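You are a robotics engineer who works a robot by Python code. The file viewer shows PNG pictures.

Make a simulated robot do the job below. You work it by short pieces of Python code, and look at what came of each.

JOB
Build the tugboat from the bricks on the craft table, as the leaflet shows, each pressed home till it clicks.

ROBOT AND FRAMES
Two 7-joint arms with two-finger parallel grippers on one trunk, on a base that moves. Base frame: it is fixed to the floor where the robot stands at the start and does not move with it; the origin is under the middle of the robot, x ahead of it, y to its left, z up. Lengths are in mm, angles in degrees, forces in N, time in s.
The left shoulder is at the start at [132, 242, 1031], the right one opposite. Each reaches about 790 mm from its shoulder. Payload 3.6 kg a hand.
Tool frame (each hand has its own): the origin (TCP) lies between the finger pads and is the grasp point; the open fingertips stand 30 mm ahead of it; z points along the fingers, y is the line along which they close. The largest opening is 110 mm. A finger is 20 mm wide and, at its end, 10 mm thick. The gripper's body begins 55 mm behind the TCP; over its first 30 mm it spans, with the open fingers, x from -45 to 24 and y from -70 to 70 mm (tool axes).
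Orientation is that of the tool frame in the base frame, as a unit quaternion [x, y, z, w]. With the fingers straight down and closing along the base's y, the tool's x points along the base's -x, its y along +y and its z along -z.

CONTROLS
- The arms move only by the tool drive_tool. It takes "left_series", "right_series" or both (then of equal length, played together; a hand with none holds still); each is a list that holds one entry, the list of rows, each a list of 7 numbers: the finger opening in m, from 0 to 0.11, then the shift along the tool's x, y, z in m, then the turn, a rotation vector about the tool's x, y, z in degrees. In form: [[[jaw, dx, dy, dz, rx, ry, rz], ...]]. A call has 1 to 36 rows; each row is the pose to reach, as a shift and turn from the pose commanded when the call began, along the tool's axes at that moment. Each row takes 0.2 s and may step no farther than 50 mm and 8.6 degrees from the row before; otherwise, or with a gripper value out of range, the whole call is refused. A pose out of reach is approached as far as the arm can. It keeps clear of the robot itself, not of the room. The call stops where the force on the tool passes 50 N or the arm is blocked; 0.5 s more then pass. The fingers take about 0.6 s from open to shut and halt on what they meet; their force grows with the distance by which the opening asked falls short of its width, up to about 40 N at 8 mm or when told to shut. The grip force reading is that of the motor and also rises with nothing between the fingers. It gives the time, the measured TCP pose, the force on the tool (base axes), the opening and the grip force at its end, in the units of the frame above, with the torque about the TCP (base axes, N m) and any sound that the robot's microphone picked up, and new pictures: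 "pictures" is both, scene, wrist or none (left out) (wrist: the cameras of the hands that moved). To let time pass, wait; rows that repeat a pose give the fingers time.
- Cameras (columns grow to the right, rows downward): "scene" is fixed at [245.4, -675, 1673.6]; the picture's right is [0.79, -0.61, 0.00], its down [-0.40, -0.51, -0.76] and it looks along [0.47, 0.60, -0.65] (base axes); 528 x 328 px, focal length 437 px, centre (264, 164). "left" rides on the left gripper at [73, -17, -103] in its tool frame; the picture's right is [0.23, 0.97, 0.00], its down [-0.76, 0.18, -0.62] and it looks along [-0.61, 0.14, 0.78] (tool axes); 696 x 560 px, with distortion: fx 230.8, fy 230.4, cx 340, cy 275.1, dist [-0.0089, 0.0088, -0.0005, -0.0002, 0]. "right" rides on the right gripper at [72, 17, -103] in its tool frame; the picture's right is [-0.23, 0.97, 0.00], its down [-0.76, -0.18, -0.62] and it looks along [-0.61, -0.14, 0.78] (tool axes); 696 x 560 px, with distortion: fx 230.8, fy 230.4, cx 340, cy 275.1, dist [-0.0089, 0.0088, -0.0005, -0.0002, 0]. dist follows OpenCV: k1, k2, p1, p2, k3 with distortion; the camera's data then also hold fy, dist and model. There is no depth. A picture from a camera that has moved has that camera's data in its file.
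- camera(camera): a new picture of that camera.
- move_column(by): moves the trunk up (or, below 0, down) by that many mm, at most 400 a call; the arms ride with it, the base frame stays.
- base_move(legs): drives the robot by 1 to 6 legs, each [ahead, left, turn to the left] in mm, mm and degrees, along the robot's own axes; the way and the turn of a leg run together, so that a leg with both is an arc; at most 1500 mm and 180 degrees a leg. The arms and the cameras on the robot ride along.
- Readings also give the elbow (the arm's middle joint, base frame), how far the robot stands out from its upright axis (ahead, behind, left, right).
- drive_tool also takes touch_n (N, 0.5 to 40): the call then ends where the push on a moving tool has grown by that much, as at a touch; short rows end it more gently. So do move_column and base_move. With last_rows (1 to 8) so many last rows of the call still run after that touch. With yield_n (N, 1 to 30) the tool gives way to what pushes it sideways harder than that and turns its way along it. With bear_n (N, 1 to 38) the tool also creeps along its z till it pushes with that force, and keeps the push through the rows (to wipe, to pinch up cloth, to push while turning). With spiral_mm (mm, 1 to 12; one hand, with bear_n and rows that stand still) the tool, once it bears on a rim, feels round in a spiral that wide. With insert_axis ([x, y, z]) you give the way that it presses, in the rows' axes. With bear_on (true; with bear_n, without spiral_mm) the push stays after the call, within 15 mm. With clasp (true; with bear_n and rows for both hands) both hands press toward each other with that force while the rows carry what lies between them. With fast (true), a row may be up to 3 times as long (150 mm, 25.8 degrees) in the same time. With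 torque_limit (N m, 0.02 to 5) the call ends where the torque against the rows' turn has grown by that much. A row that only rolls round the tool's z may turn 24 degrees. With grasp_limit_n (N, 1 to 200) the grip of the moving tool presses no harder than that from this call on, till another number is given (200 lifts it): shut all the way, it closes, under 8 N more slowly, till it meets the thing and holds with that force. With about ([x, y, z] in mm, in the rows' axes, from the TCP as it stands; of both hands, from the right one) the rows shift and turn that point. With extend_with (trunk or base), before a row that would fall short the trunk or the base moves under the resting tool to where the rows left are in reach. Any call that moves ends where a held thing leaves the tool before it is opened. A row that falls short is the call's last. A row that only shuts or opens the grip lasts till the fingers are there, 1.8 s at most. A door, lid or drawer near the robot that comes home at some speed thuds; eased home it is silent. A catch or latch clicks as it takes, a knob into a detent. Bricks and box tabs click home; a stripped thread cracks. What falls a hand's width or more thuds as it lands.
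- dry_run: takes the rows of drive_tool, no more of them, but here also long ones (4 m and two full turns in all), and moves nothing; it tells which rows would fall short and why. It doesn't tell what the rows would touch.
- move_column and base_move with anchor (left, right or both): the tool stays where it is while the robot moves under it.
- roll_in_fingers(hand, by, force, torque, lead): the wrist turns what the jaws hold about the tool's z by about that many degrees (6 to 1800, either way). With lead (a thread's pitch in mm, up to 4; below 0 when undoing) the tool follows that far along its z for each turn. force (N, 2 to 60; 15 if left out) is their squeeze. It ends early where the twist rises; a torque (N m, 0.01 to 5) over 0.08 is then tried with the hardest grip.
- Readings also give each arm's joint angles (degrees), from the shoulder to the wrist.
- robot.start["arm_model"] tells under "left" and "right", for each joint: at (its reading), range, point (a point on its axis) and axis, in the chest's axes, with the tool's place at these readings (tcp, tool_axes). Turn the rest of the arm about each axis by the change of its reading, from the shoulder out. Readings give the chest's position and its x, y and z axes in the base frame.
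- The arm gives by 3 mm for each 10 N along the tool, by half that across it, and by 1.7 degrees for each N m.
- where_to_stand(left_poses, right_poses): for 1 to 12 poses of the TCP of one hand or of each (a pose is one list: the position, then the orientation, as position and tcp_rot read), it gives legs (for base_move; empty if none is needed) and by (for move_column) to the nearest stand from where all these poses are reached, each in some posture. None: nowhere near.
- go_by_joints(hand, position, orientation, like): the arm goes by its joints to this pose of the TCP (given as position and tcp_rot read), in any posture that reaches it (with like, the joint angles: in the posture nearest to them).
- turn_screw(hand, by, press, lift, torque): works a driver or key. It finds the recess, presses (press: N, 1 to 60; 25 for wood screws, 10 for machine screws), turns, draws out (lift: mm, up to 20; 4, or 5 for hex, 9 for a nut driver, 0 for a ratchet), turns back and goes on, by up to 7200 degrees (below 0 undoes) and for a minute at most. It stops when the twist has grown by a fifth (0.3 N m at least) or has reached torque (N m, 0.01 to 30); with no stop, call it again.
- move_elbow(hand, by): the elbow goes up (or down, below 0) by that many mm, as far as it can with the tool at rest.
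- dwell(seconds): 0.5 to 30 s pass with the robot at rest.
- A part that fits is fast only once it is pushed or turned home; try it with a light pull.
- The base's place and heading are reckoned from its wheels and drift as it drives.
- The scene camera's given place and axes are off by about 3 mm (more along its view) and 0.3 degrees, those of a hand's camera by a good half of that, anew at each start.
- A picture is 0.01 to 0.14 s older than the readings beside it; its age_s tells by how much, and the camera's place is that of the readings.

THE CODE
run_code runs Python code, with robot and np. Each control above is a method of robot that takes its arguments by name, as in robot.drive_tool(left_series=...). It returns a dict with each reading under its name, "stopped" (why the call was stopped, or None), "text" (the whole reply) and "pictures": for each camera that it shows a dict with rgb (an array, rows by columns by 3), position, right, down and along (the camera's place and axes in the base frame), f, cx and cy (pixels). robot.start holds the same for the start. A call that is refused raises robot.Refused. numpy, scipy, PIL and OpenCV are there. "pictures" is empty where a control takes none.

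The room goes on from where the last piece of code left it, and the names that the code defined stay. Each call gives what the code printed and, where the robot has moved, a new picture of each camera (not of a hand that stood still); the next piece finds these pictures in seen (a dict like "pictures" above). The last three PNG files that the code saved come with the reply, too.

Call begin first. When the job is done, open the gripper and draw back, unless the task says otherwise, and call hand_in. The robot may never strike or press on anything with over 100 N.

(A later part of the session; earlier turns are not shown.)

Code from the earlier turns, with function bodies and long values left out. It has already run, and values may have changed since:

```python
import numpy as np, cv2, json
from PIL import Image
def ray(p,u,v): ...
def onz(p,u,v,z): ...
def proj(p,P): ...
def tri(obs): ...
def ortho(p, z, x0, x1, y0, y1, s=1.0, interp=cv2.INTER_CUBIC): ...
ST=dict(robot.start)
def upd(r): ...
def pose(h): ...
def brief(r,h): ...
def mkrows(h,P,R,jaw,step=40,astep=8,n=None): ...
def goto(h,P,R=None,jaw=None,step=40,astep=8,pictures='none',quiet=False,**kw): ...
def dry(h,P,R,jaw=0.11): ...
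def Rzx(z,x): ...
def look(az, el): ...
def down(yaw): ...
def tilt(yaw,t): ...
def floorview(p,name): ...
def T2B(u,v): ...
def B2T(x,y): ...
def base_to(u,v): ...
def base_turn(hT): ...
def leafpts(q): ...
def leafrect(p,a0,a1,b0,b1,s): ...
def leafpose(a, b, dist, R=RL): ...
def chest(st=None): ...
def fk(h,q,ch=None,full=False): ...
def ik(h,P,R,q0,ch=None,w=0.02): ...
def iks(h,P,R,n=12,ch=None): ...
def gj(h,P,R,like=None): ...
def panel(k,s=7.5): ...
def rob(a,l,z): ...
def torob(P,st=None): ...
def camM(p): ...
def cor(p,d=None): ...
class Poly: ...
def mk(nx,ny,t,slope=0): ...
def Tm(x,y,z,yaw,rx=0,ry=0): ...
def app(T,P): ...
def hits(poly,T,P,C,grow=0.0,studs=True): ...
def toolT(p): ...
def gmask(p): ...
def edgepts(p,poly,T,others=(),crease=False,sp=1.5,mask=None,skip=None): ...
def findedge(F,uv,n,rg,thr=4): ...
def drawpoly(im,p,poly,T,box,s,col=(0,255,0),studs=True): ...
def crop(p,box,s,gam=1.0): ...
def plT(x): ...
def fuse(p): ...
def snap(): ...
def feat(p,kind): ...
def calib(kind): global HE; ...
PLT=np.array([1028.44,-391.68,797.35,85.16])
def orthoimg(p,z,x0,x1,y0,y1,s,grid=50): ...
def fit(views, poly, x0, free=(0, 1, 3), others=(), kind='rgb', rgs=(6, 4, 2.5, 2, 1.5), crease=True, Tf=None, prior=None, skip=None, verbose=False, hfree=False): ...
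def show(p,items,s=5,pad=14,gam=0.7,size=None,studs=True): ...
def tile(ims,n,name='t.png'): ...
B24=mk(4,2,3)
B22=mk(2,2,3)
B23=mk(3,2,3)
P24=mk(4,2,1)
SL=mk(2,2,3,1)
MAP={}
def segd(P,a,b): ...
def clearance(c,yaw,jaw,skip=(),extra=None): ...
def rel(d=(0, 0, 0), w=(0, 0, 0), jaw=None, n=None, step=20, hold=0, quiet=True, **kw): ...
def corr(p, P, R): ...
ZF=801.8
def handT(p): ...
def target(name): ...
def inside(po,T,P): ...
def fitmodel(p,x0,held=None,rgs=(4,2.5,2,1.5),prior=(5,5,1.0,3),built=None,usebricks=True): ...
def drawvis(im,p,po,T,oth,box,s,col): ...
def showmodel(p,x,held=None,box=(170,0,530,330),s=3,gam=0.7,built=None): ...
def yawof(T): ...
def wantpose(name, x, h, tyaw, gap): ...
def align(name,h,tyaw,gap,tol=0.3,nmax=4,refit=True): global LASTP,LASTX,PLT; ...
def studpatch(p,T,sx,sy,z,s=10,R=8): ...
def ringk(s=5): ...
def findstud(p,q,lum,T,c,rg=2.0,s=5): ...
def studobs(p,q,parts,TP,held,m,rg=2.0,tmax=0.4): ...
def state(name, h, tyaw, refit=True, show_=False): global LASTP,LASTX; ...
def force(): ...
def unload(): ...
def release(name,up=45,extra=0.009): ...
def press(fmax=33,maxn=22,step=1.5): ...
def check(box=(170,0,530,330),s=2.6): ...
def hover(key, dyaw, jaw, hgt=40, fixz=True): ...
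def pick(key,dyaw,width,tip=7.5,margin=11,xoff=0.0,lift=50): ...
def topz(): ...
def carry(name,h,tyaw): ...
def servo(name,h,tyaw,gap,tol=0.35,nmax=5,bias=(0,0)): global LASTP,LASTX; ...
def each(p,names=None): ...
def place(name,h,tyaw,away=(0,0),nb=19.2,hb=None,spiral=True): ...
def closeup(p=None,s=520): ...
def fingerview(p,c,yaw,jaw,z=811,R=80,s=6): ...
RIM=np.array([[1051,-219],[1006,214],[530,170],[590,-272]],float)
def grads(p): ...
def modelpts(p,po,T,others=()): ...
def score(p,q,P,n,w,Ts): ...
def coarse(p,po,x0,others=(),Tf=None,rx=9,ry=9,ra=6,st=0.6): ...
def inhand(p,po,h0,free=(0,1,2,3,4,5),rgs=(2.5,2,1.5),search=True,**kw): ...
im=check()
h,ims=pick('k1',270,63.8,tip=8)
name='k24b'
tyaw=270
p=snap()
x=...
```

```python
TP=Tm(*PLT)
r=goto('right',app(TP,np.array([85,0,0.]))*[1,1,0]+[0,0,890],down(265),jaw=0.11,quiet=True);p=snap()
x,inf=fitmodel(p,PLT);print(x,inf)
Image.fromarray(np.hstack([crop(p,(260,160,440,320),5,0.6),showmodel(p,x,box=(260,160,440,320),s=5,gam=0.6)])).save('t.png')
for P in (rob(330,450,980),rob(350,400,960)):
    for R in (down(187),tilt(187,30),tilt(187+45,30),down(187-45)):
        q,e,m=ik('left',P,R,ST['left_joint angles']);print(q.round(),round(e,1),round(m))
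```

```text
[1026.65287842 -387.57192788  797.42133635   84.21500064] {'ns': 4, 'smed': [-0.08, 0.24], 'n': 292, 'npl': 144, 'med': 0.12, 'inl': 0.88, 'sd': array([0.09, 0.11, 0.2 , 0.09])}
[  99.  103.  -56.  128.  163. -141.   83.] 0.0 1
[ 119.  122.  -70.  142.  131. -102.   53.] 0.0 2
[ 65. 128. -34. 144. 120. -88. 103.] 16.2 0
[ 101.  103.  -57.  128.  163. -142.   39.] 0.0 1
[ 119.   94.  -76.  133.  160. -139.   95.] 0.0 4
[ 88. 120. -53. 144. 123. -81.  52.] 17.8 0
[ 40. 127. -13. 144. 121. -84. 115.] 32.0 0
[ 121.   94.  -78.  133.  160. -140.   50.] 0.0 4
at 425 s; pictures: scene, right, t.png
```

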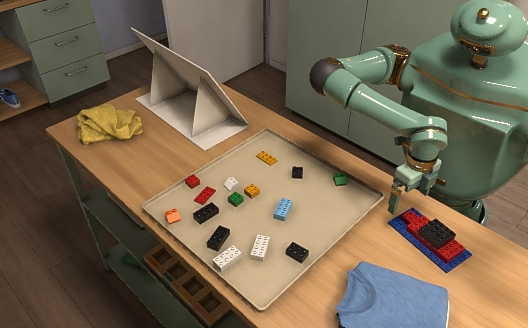

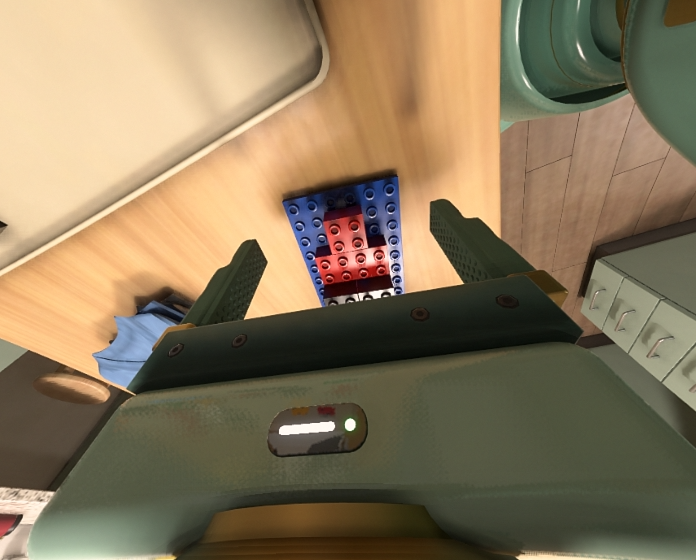

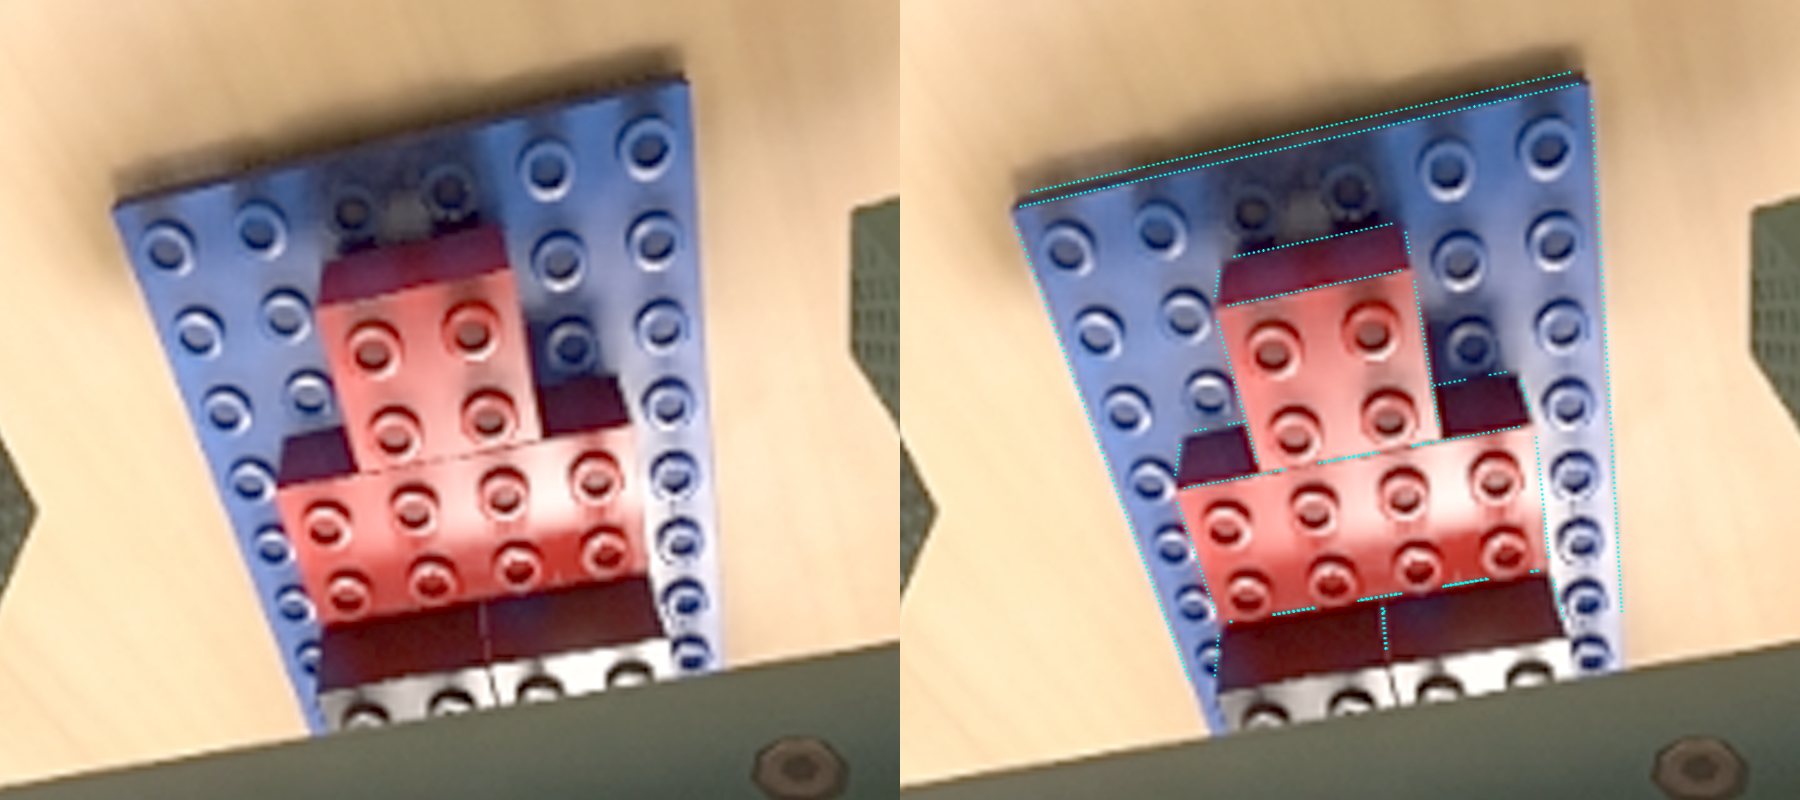

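```python
PLT_A=PLT.copy();BASE_A=list(ST['robot x, y, heading']);MAP_A={k:[v[0],v[1].copy()] for k,v in MAP.items()}
r=goto('right',pose('right')[0]+[0,0,60],quiet=True)
r=goto('right',rob(450,-200,980),down(230));print(r['right_joint angles'])
r=goto('left',rob(410,420,950),down(187));print(r['left_joint angles'],r['stands out'])
r=upd(robot.move_column(by=190));print(r['stopped'],r['left_position'],r['right_position'],r['stands out'],r['left_joint angles'],r['right_joint angles'])
r=upd(robot.base_move(legs=[[-125,0,0]]));print(r['stopped'],r['robot x, y, heading'])
r=base_to(1480,-1100)
r=base_to(1200,-1380)
```

```text
right t 427.4 pos [982.4, -81.8, 981.8] q [0.906, 0.422, 0.003, 0.002] F [-0.9, -0.3, 0.1] w 110.0 gf 0.0 stop None
[142.6, 49.2, -104.4, 120.0, 151.0, -109.4, 59.8]
left t 428.5 pos [1093.7, -692.0, 950.6] q [0.998, 0.063, -0.001, 0.002] F [1.0, -0.1, 0.6] w 110.1 gf 0.0 stop None
[152.1, 87.4, -114.6, 121.1, 151.6, -134.2, 85.1] [507.0, 308.0, 618.0, 527.0]
None [1092.9, -693.4, 1139.3] [982.2, -80.1, 1168.5] [507.0, 308.0, 604.0, 505.0] [104.7, 76.6, -81.1, 107.1, 146.1, -133.4, 81.2] [126.8, 43.1, -105.9, 104.6, 147.9, -109.4, 50.3]
None [1575.1, -216.2, -173.5]
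None [1613.4, -907.0, -172.9] [507.0, 299.0, 604.0, 505.0]
None [1360.5, -1209.7, -172.8] [507.0, 299.0, 604.0, 505.0]
at 442 s; pictures: scene, right, left
```

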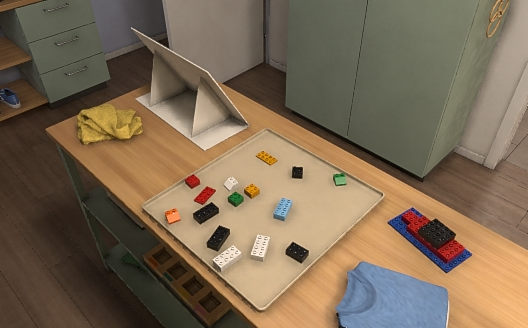

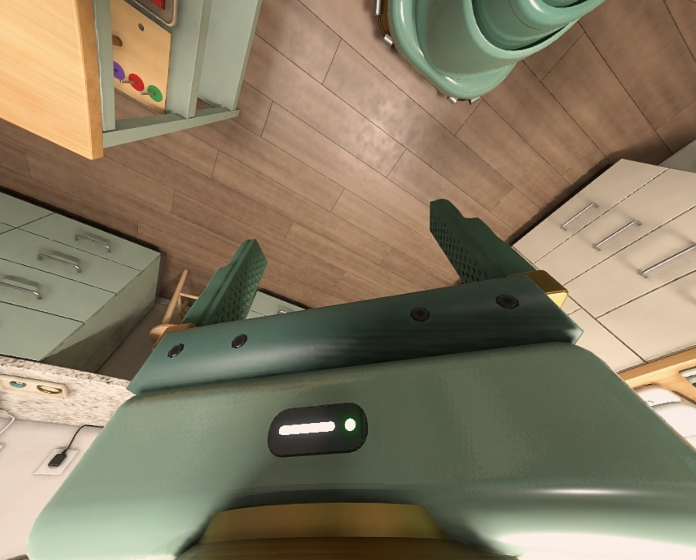

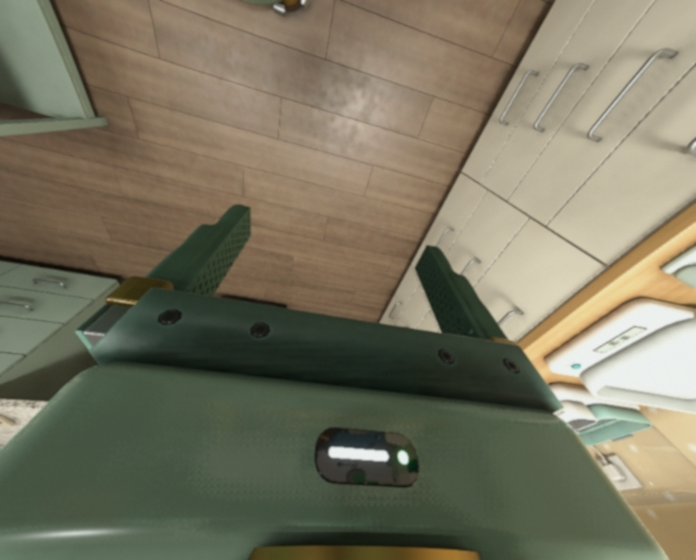

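```python
r=base_to(400,-1380)
r=base_turn(90)
r=base_turn(0)
r=base_to(50,-1300)
r=base_to(50,-400)
print(r['text'])
```

```text
None [574.2, -1316.4, -172.7] [507.0, 320.0, 604.0, 505.0]
None [572.5, -1320.0, 98.0] [506.0, 319.0, 603.0, 506.0]
None [573.6, -1318.7, 8.7] [506.0, 297.0, 603.0, 506.0]
None [213.3, -1284.7, 9.4] [505.0, 317.0, 604.0, 505.0]
None [103.0, -388.3, 9.3] [507.0, 315.0, 603.0, 506.0]
clock: 468.6
left_position: [439.8, 90.7, 1141.4]
left_tcp_rot: [-0.085, 0.996, 0.001, 0.0]
left_contact_force: [0.4, 0.1, -0.1]
left_torque: [0.01, 0.01, -0.01]
left_gripper_width: 110.1
left_gripper_force: 0.1
left_joint angles: [104.9, 76.4, -81.3, 106.8, 146.6, -133.9, 81.6]
left_elbow: [170.8, 166.1, 1251.0]
right_position: [579.3, -516.0, 1169.4]
right_tcp_rot: [-0.442, 0.897, 0.002, 0.001]
right_contact_force: [0.5, 0.5, 0.4]
right_torque: [0.0, -0.02, -0.02]
right_gripper_width: 110.0
right_gripper_force: 0.1
right_joint angles: [126.9, 43.1, -105.9, 104.6, 148.0, -109.4, 50.4]
right_elbow: [444.2, -770.5, 1348.0]
trunk travel left (down, up): [-345.0, 418.0]
robot x, y, heading: [103.0, -388.3, 9.3]
stands out: [507.0, 315.0, 603.0, 506.0]
chest position: [141.3, -382.5, 1230.9]
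chest axes: [[0.9808, 0.1604, -0.1106], [-0.1613, 0.9869, 0.0001], [0.1092, 0.0177, 0.9939]]
at 469 s; pictures: scene, right, left
```

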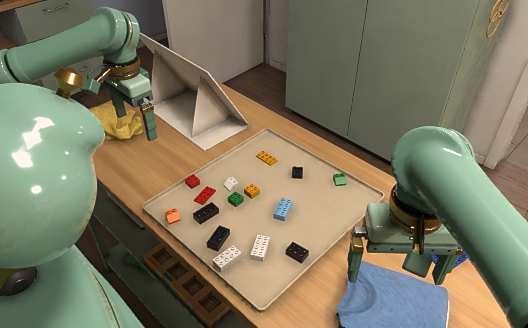

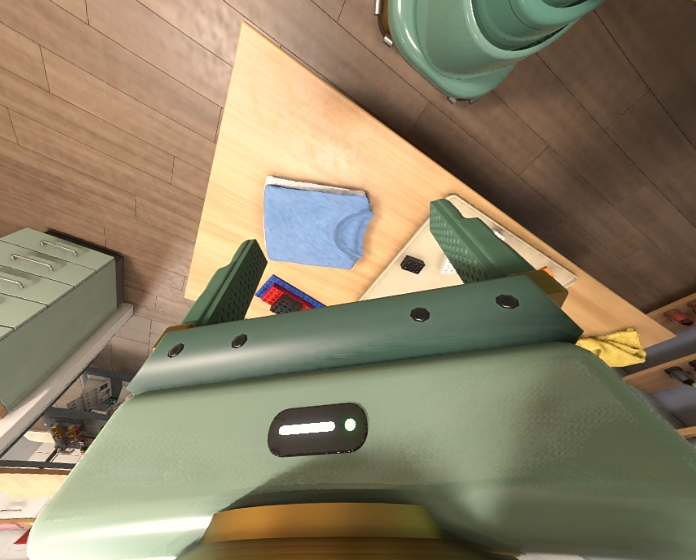

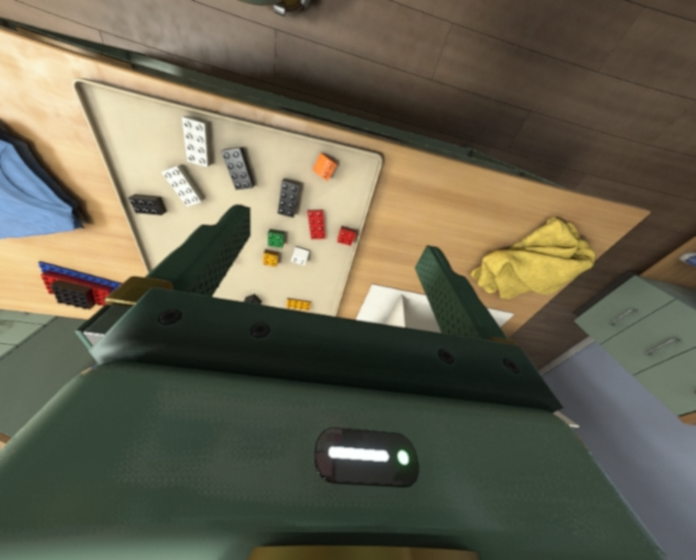

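```python
rp=cor(seen['right']);lp=seen['left']
a=torob(onz(rp,243,19,797.5));b=torob(onz(rp,678,333,797.5));print('edge',a,b,np.degrees(np.arctan2(b[0]-a[0],b[1]-a[1])))
print('left cam: table corner',torob(onz(lp,650,211,797.5)),'edge',torob(onz(lp,5,28,797.5)),'tray',torob(onz(lp,75,80,811)),torob(onz(lp,383,153,811)),'stand',torob(onz(lp,372,285,799)),'y22',torob(onz(lp,271,259,820)))
```

```text
edge [ 387.68434522 -395.97683346  797.5       ] [ 375.38465815 1015.27705218  797.5       ] -0.49934481899827204
left cam: table corner [ 378.23962244 1048.32028481  797.5       ] edge [384.71628506 -32.60225736 797.5       ] tray [415.23878529  35.2888334  811.        ] [398.37810411 490.19779707 811.        ] stand [692.78036019 570.05913128 799.        ] y22 [655.17438817 319.99161257 820.        ]
at 469 s; pictures: none, as the robot has not moved
```

```python
r=upd(robot.base_move(legs=[[0,470,0]]));print(r['stopped'],r['robot x, y, heading'])
r=upd(robot.base_move(legs=[[90,0,0]]));print(r['stopped'],r['robot x, y, heading'])
r=upd(robot.move_column(by=-180));print(r['stopped'],r['left_position'],r['right_position'],r['left_joint angles'],r['right_joint angles'],r['chest position'])
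HD=ST['robot x, y, heading'][2];SV2=[]
for a,l in ((480,-210),(620,-210)):
    r=goto('right',rob(a,l,985),down(HD));SV2.append(snap());print(r['right_joint angles'])
c=rob(550,-210,0)
Image.fromarray(np.hstack([orthoimg(p,820.5,c[0]-290,c[0]+290,c[1]-280,c[1]+280,1.5) for p in SV2])).save('o.png')
```

```text
None [25.7, 74.7, 9.5]
None [116.2, 92.8, 9.8]
None [448.5, 571.2, 961.3] [590.8, -34.0, 990.8] [101.5, 86.4, -62.9, 120.1, 154.3, -139.5, 89.4] [140.6, 49.3, -102.8, 119.3, 150.9, -110.6, 60.5] [217.1, 109.6, 1050.7]
right t 478.5 pos [623.8, -32.2, 985.0] q [-0.085, 0.996, 0.002, -0.001] F [0.3, 0.2, -1.0] w 110.0 gf 0.0 stop None
[145.6, 45.5, -113.0, 112.7, 148.6, -103.3, 92.8]
right t 480.2 pos [762.5, -7.9, 985.1] q [-0.086, 0.996, 0.001, -0.004] F [-0.2, -0.4, -0.8] w 110.0 gf 0.1 stop None
[133.5, 29.1, -110.6, 73.0, 149.7, -110.1, 75.1]
at 481 s; pictures: scene, right, left, o.png
```

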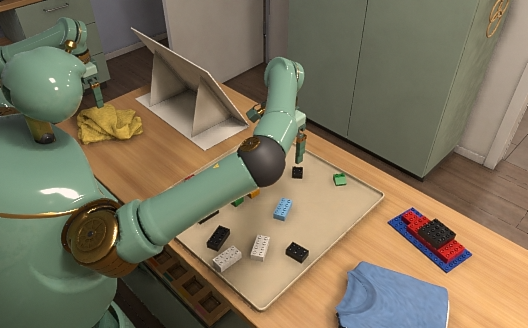

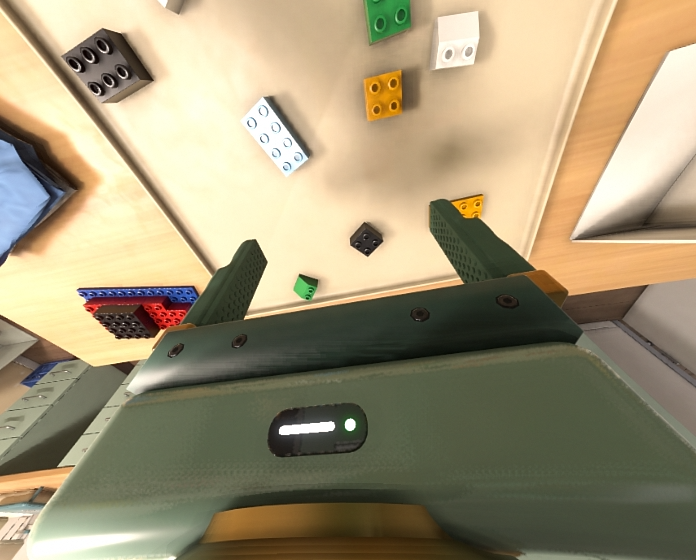

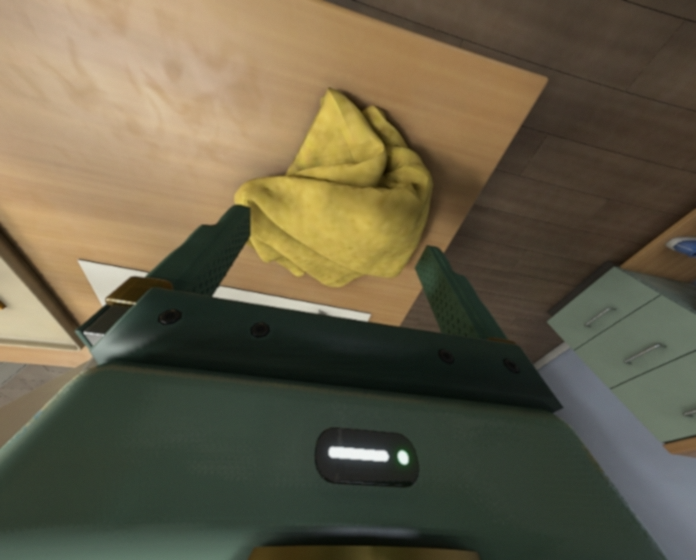

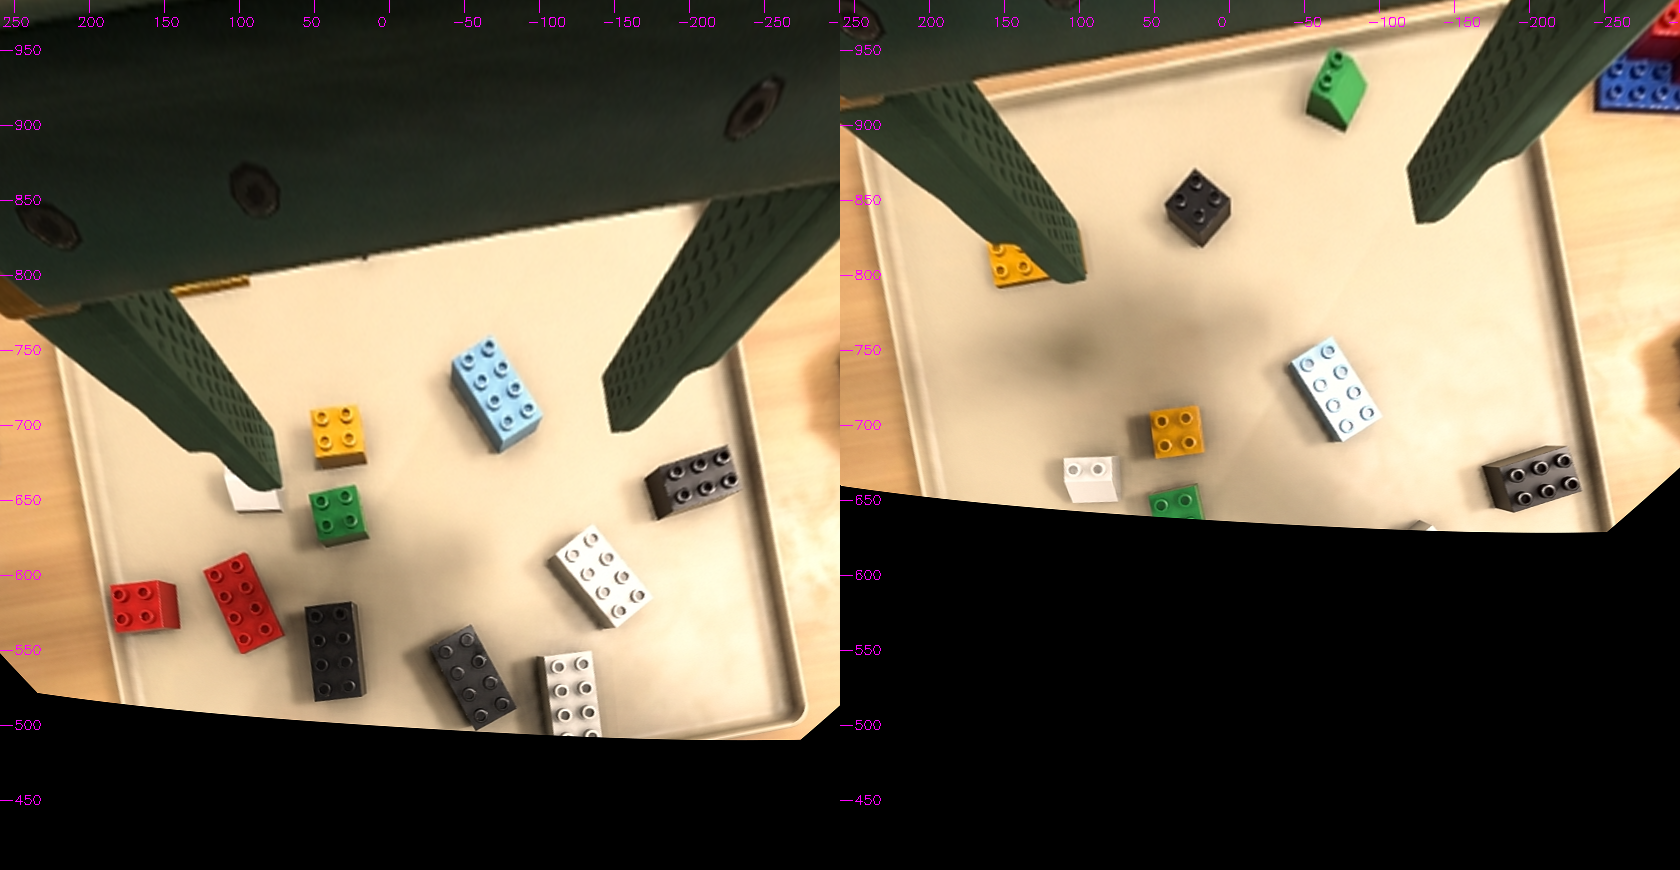

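```python
r=goto('right',rob(420,-200,950),down(HD+30));SV2.append(snap());print(r['right_joint angles'])
g={'y22':(1,B22,[696,36,7]),'b24':(1,B24,[723,-72,32]),'k22':(1,B22,[849,21,49]),'gs':(1,SL,[928,-74,-117]),'k23':(1,B23,[666,-207,-73]),'ws':(1,SL,[664,94,180]),'g22':(0,B22,[643,37,11]),'r6':(0,B22,[579,169,4]),'rp':(0,P24,[581,94,22]),'k3':(0,B24,[549,38,5]),'k4':(0,B24,[531,-58,27]),'w1':(0,B24,[599,-144,38]),'w2':(2,B24,[518,-123,4]),'os':(2,SL,[475,80,-97])}
MAP={};ims=[]
for k,(i,po,x0) in g.items():
    p=SV2[i];xc,sc=coarse(p,po,[x0[0],x0[1],ZF,x0[2]],ra=9);x,inf=fit([p],po,xc,(0,1,3),rgs=(2,1.5,1.5));MAP[k]=[po,x[:4].copy()];print(k,x[:4].round(1),sc,inf['inl'])
    ims.append(show(p,[(po,Tm(*x[:4]))],size=300))
tile(ims,5)
ks=['y22','b24','k22','gs','g22']
def rigid(A,B):
    A=np.array(A);B=np.array(B);a=A-A.mean(0);b=B-B.mean(0);t=np.arctan2((a[:,0]*b[:,1]-a[:,1]*b[:,0]).sum(),(a*b).sum())
    T=Tm(0,0,0,np.degrees(t));T[:2,3]=B.mean(0)-T[:2,:2]@A.mean(0);print('rigid',np.degrees(t).round(2),T[:2,3].round(1),'res',(A@T[:2,:2].T+T[:2,3]-B).round(1).tolist());return T
TAB=rigid([MAP_A[k][1][:2] for k in ks],[MAP[k][1][:2] for k in ks])
def xf(T,x): return np.r_[app(T,np.array(x[:3],float)),x[3]+yawof(T)]
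MAP['yp']=[P24,xf(TAB,MAP_A['yp'][1])];RIM_A=RIM.copy();RIM=RIM_A@TAB[:2,:2].T+TAB[:2,3];print(RIM.round())
print('shoulder',fk('right',ST['right_joint angles'],None,True)[2][1].round(),'old shoulder',app(TAB,np.array([1299,-4,1040.])).round())
```

```text
right t 482.3 pos [565.6, -32.7, 949.7] q [-0.339, 0.941, -0.001, 0.002] F [0.5, 0.6, 0.3] w 110.0 gf 0.0 stop None
[138.9, 50.9, -105.9, 128.1, 143.0, -103.1, 75.6]
y22 [695.9  35.7 801.8   7.2] 0.82 0.91
b24 [724.7 -71.6 801.8  32.5] 0.62 0.85
k22 [849.5  21.7 801.8  49.2] 0.81 0.91
gs [ 930.9  -75.1  801.8 -115.9] 0.87 0.94
k23 [ 664.5 -207.1  801.8  -72.6] 0.87 0.88
ws [662.9  94.2 801.8 181.5] 0.67 0.89
g22 [642.1  34.9 801.8  12. ] 0.84 0.85
r6 [579.6 168.2 801.8   6.1] 0.83 0.86
rp [583.2 103.8 801.8  24.6] 0.88 0.75
k3 [549.6  37.4 801.8   6.3] 0.88 1.0
k4 [532.3 -55.7 801.8  28.7] 0.79 0.93
w1 [ 600.  -143.1  801.8   39.5] 0.6 0.98
w2 [ 516.4 -122.2  801.8    7. ] 0.76 0.99
os [471.4  80.5 801.8 -98.3] 0.78 0.77
rigid 3.77 [-77.5 -39.3] res [[0.1, -0.1], [-0.1, -0.6], [0.7, -0.2], [0.3, 0.3], [-1.0, 0.7]]
[[ 986. -189.]
 [ 912.  241.]
 [ 440.  165.]
 [ 529. -272.]]
shoulder [ 276. -125. 1046.] old shoulder [1219.   42. 1040.]
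at 483 s; pictures: scene, right, t.png
```

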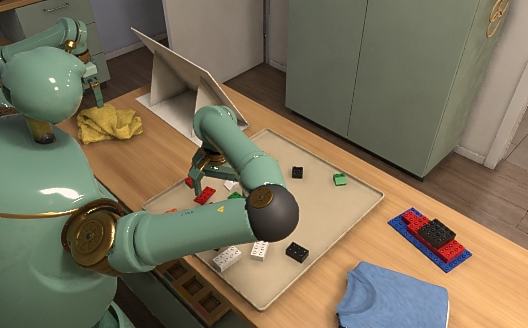

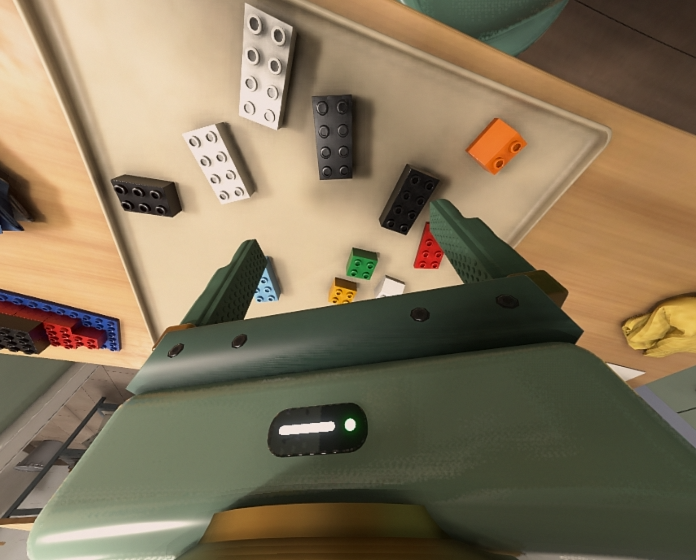

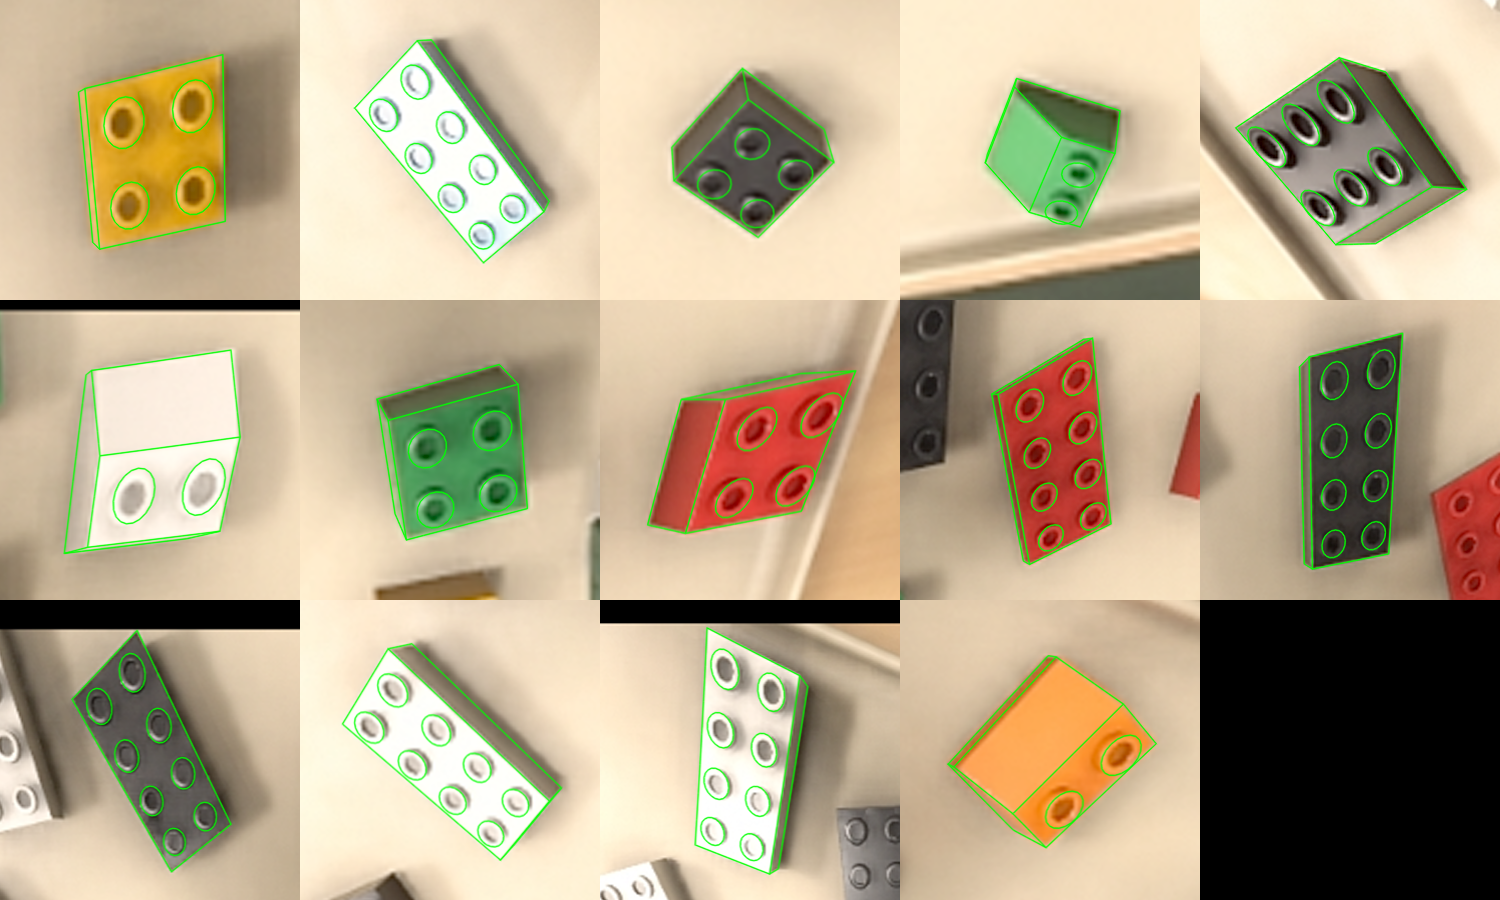

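```python
RIM=np.array([[986,-189],[912,241],[428,165],[506,-275]],float)
MOVES=[('k3',90,63.8,(768,28,10)),('k4',0,31.8,(810,-45,10)),('w2',0,31.8,(812,-108,10)),('w1',90,63.8,(765,80,10)),('rp',90,63.8,(742,128,10)),('r6',90,31.8,(733,176,10)),('os',180,31.8,(805,-170,-80)),('k23',180,31.8,(725,-170,-80))]
save={k:[v[0],v[1].copy()] for k,v in MAP.items()}
def bodyclear(k):
    po,x=MAP[k];e=po.V[:,:2].max(0);g=np.array([[a,b,0] for a in np.linspace(-e[0],e[0],17) for b in np.linspace(-e[1],e[1],9)]);P=app(Tm(*x),g);o=[]
    for j,(p2,x2) in MAP.items():
        if j!=k: o.append((round(float(np.linalg.norm(np.maximum(np.abs(app(np.linalg.inv(Tm(*x2)),P)[:,:2])-p2.V[:,:2].max(0),0),axis=1).min()),1),j))
    o.append((round(min(cv2.pointPolygonTest(RIM.astype(np.float32),(float(a),float(b)),True) for a,b,_ in P),1),'rim'))
    return min(o)
for k,dy,w,t in MOVES:
    x=MAP[k][1];a=clearance(x,x[3]+dy,w+10,[k])[:2];y0=x[3]+dy
    MAP[k][1]=np.array([t[0],t[1],ZF,t[2]]);b=clearance(t,t[2]+dy,w+10,[k])[:2]
    print(k,'yaw',round(y0),'pick',a,'put',b,'body',bodyclear(k),'reach',np.hypot(t[0]-276,t[1]+125).round(),np.hypot(t[0]-1219,t[1]-42).round())
print('later')
for k,dy,w in [('k3',90,64),('k4',90,64),('k23',0,32),('os',0,32),('yp',0,32),('w1',90,64),('w2',90,64),('ws',0,32),('y22',0,32),('y22',90,32),('b24',90,64),('r6',90,32),('rp',90,64),('gs',0,32),('k22',0,32)]:
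    x=MAP[k][1];print(k,dy,clearance(x,x[3]+dy,w+10,[k])[:2])
MAP=save
Image.fromarray(orthoimg(SV2[2],811,400,700,-300,220,2)).save('o.png')
```

```text
k3 yaw 96 pick [(26.2, 'os'), (26.9, 'g22')] put [(6.8, 'y22'), (12.4, 'k22')] body (22.0, 'y22') reach 515.0 451.0
k4 yaw 29 pick [(15.3, 'w2'), (44.6, 'rim')] put [(31.9, 'k3'), (32.7, 'k22')] body (21.3, 'b24') reach 540.0 418.0
w2 yaw 7 pick [(25.3, 'rim'), (35.1, 'w1')] put [(15.1, 'k4'), (38.2, 'b24')] body (30.6, 'k4') reach 536.0 434.0
w1 yaw 129 pick [(61.1, 'k23'), (63.4, 'b24')] put [(3.2, 'yp'), (13.3, 'y22')] body (16.1, 'yp') reach 530.0 456.0
rp yaw 115 pick [(16.8, 'ws'), (30.1, 'r6')] put [(14.7, 'yp'), (18.3, 'ws')] body (19.5, 'w1') reach 530.0 485.0
r6 yaw 96 pick [(8.8, 'rim'), (62.4, 'ws')] put [(22.9, 'rp'), (25.9, 'rim')] body (17.0, 'rp') reach 547.0 504.0
os yaw 82 pick [(-5.0, 'rim'), (123.7, 'g22')] put [(33.9, 'w2'), (40.5, 'rim')] body (28.0, 'w2') reach 531.0 465.0
k23 yaw 107 pick [(25.0, 'rim'), (87.3, 'b24')] put [(31.5, 'os'), (38.7, 'w2')] body (40.8, 'rim') reach 451.0 538.0
later
k3 90 [(6.7, 'y22'), (12.3, 'k22')]
k4 90 [(6.7, 'b24'), (26.4, 'k22')]
k23 0 [(31.4, 'os'), (38.7, 'w2')]
os 0 [(31.4, 'k23'), (33.9, 'w2')]
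yp 0 [(14.6, 'rp'), (19.1, 'w1')]
w1 90 [(3.2, 'yp'), (13.2, 'y22')]
w2 90 [(34.1, 'os'), (34.3, 'b24')]
ws 0 [(8.6, 'g22'), (14.1, 'y22')]
y22 0 [(13.3, 'ws'), (28.7, 'g22')]
y22 90 [(4.9, 'g22'), (6.4, 'k3')]
b24 90 [(9.0, 'k4'), (41.2, 'w2')]
r6 90 [(22.9, 'rp'), (25.9, 'rim')]
rp 90 [(14.6, 'yp'), (18.2, 'ws')]
gs 0 [(3.5, 'rim'), (56.2, 'k4')]
k22 0 [(19.5, 'k3'), (31.5, 'k4')]
at 483 s; pictures: o.png
```

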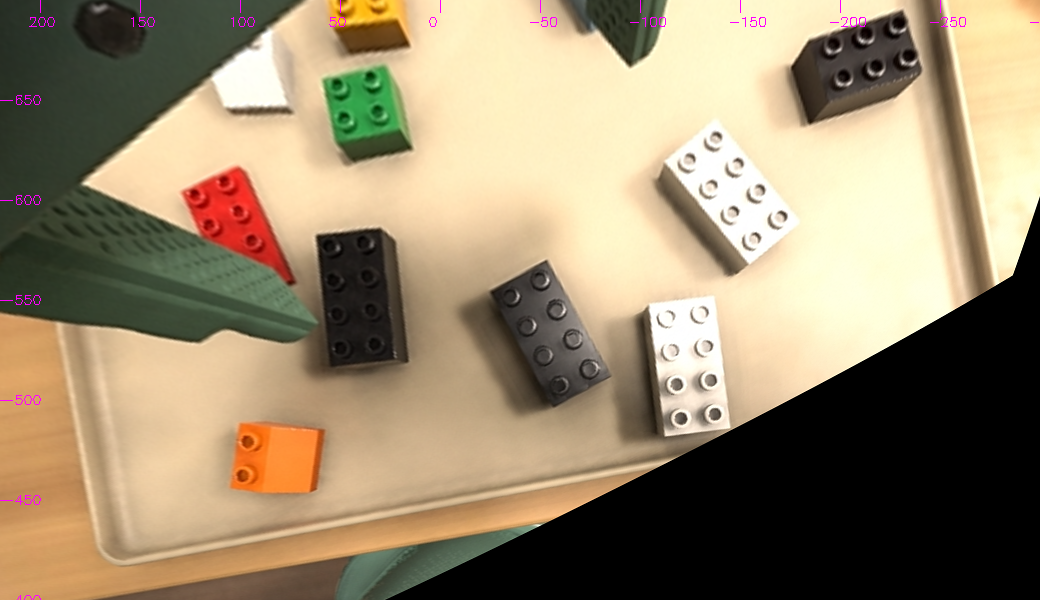

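```python
RIM=np.array([[986,-189],[912,241],[423,165],[503,-275]],float)
def put(key,po,h,t,dyaw,width,margin=8):
    yaw=t[2]+dyaw;Tt=Tm(t[0],t[1],ZF,yaw);P=Tt[:3,3]-Tt[:3,:3]@np.array([h[0],h[1],h[2]+1.0])
    r=goto('right',P+[0,0,50],down(yaw),quiet=True)
    if r['stopped'] or np.linalg.norm(pose('right')[0]-P-[0,0,50])>5: raise RuntimeError('not reached '+str(r['right_position']))
    p=snap();d,w=corr(p,P+[0,0,30],down(yaw));rel(d,w)
    r=rel([0,0,-25],touch_n=5)
    if r['stopped']: raise RuntimeError('touched early')
    for i in range(10):
        r=rel([0,0,-1.2],hold=2)
        if r['right_mean force'][2]>1.5: break
    else: raise RuntimeError('no floor')
    print('  down at',r['right_position'],'expected',P.round(1),r['right_mean force'])
    rel(jaw=(width+margin)/1000,hold=3);rel([0,0,40],step=12)
    p=snap();oth=[(a,Tm(*b)) for a,b in MAP.values()];xc,sc=coarse(p,po,[t[0],t[1],ZF,t[2]],oth,rx=5,ry=5,ra=3);x,inf=fit([p],po,xc,(0,1,3),rgs=(2,1.5,1.5),others=oth)
    MAP[key]=[po,x[:4].copy()];print('  lies at',x[:4].round(1),sc,inf['inl'])
    return show(p,[(po,Tm(*x[:4]))],size=520,pad=40)
def shift(k,dy,w,t,tip=7,margin=10):
    po=MAP[k][0];h,ims=pick(k,dy,w,tip=tip,margin=margin)
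    return [ims[1],put(k,po,h,t,dy,w)]
ims=[]
for m in MOVES[:2]: ims+=shift(*m)
tile([cv2.resize(i,(400,400)) for i in ims],4)
```

```text
k3 yaw 96.3 clear [(26.2, 'os'), (26.9, 'g22'), (32.5, 'rp')]
  found [549.4  37.6 801.8   6.4] {'n': 207, 'med': 0.19, 'inl': 0.82, 'sd': array([0.07, 0.05, 0.15]), 'score': 0.84} [116.8, 38.3, -96.0, 127.9, 127.8, -102.9, 34.2]
  fine [550.1  38.4 801.8   6.5] 0.82 [ 0.3  0.7 -2.5] [-0.2  0.2  0.1]
  grip 62.5 40.2 [0.4, 0.8, 0.9]
  in hand [ -0.72  -0.33 -39.49 -90.22   0.    -0.33] {'n': 177, 'med': 0.17, 'inl': 0.94, 'sd': array([0.13, 0.18, 0.28, 0.28, 0.59]), 'score': 0.83}
  down at [767.3, 29.8, 841.8] expected [767.5  28.7 840.3] [0.48, -0.11, 3.24]
  lies at [768.3  26.9 801.8   9.9] 0.83 0.93
k4 yaw 28.7 clear [(15.3, 'w2'), (48.6, 'rim'), (61.9, 'w1')]
  found [533.2 -56.1 801.8  28.8] {'n': 221, 'med': 0.13, 'inl': 0.84, 'sd': array([0.05, 0.05, 0.15]), 'score': 0.78} [128.1, 57.4, -108.2, 139.2, 126.9, -97.9, 90.3]
  fine [532.8 -54.9 801.9  28.9] 0.94 [ 0.1  0.5 -1.8] [-0.  -0.3 -0.2]
  grip 30.6 40.2 [0.3, -0.2, 0.6]
  in hand [ -0.21  -0.26 -38.93  -0.12   0.    -0.05] {'n': 126, 'med': 0.06, 'inl': 0.97, 'sd': array([0.12, 0.08, 0.25, 0.14, 0.21]), 'score': 0.84}
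  down at [810.4, -44.5, 841.6] expected [810.2 -44.7 839.7] [-0.21, 0.38, 3.16]
  lies at [810.5 -44.5 801.8   9.7] 0.8 0.97
at 522 s; pictures: scene, right, t.png
```

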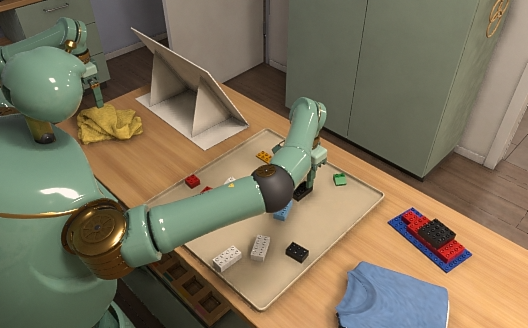

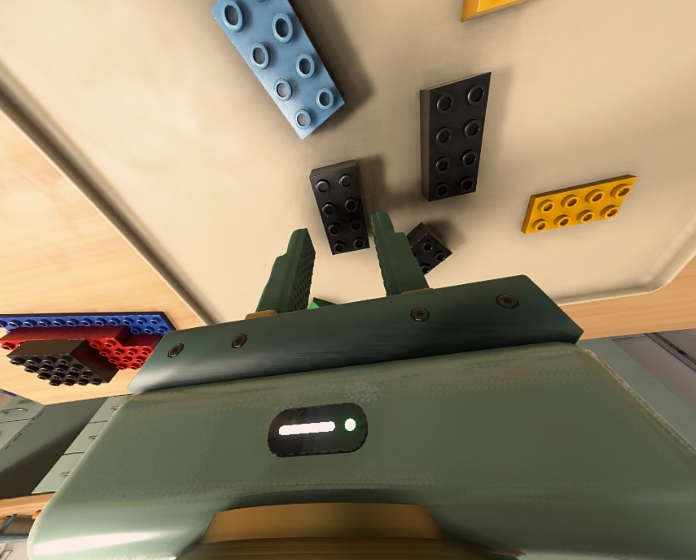

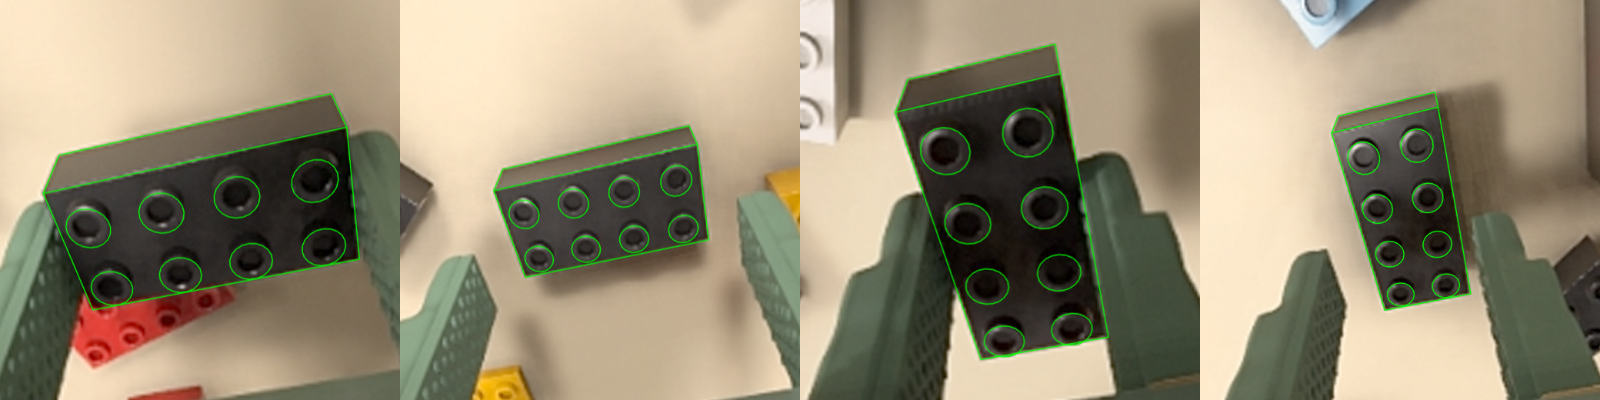

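```python
x=MAP['w2'][1];print(ik('right',np.array([x[0],x[1],875]),down(7),ST['right_joint angles'])[:2],ik('right',np.array([x[0],x[1],840]),down(7),ST['right_joint angles'])[:2])
ims=[]
ims+=shift('w2',0,31.8,(812,-108,10))
ims+=shift('w1',90,63.8,(761,79,10))
tile([cv2.resize(i,(400,400)) for i in ims],4)
```

```text
(array([  87.39119745,   73.95008337,  -63.80277807,  144.        ,  134.96950921, -122.172824  ,  113.77201996]), np.float64(0.9743151346929912)) (array([  70.93319029,   72.58193238,  -54.94089263,  144.        ,  126.20529096, -121.80613043,  112.31046322]), np.float64(1.0660226268143762))
w2 yaw 7.0 clear [(28.7, 'rim'), (35.1, 'w1'), (118.0, 'k23')]
  found [ 517.8 -123.   801.8    7.1] {'n': 235, 'med': 0.2, 'inl': 0.91, 'sd': array([0.06, 0.04, 0.13]), 'score': 0.8} [134.3, 74.2, -113.5, 144.2, 128.7, -103.7, 103.4]
  fine [ 517.4 -121.7  801.9    7.1] 0.95 [ -1.5   0.7 -14.7] [0.1 0.  0.2]
  grip 30.5 39.9 [0.5, -0.2, 0.8]
  in hand [ -0.63  -0.11 -39.4   -0.14   0.    -0.26] {'n': 128, 'med': 0.08, 'inl': 0.98, 'sd': array([0.12, 0.1 , 0.27, 0.17, 0.2 ]), 'score': 0.71}
  down at [812.7, -108.8, 845.7] expected [ 812.6 -107.8  840.2] [-0.29, -0.35, 1.54]
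  lies at [ 812.1 -109.   801.8    9.5] 0.84 0.99
w1 yaw 129.5 clear [(61.1, 'k23'), (63.4, 'b24'), (72.8, 'rim')]
  found [ 600.7 -142.2  801.8   39.5] {'n': 208, 'med': 0.2, 'inl': 0.98, 'sd': array([0.06, 0.06, 0.15]), 'score': 0.67} [109.1, 72.1, -89.2, 126.3, 128.9, -112.3, -28.9]
  fine [ 600.1 -142.1  802.7   39.5] 0.97 [-0.9 -0.2 -3.7] [-0.2 -0.4  0.1]
  grip 62.4 40.1 [0.0, -0.5, -0.5]
  in hand [ -0.25  -0.23 -39.08 -90.25   0.    -0.13] {'n': 162, 'med': 0.11, 'inl': 0.78, 'sd': array([0.12, 0.16, 0.25, 0.28, 0.58]), 'score': 0.68}
  down at [759.7, 79.2, 842.3] expected [760.7  79.2 839.9] [-0.17, -0.12, 1.87]
  lies at [761.   79.1 801.8   9.9] 0.79 0.99
at 560 s; pictures: scene, right, t.png
```

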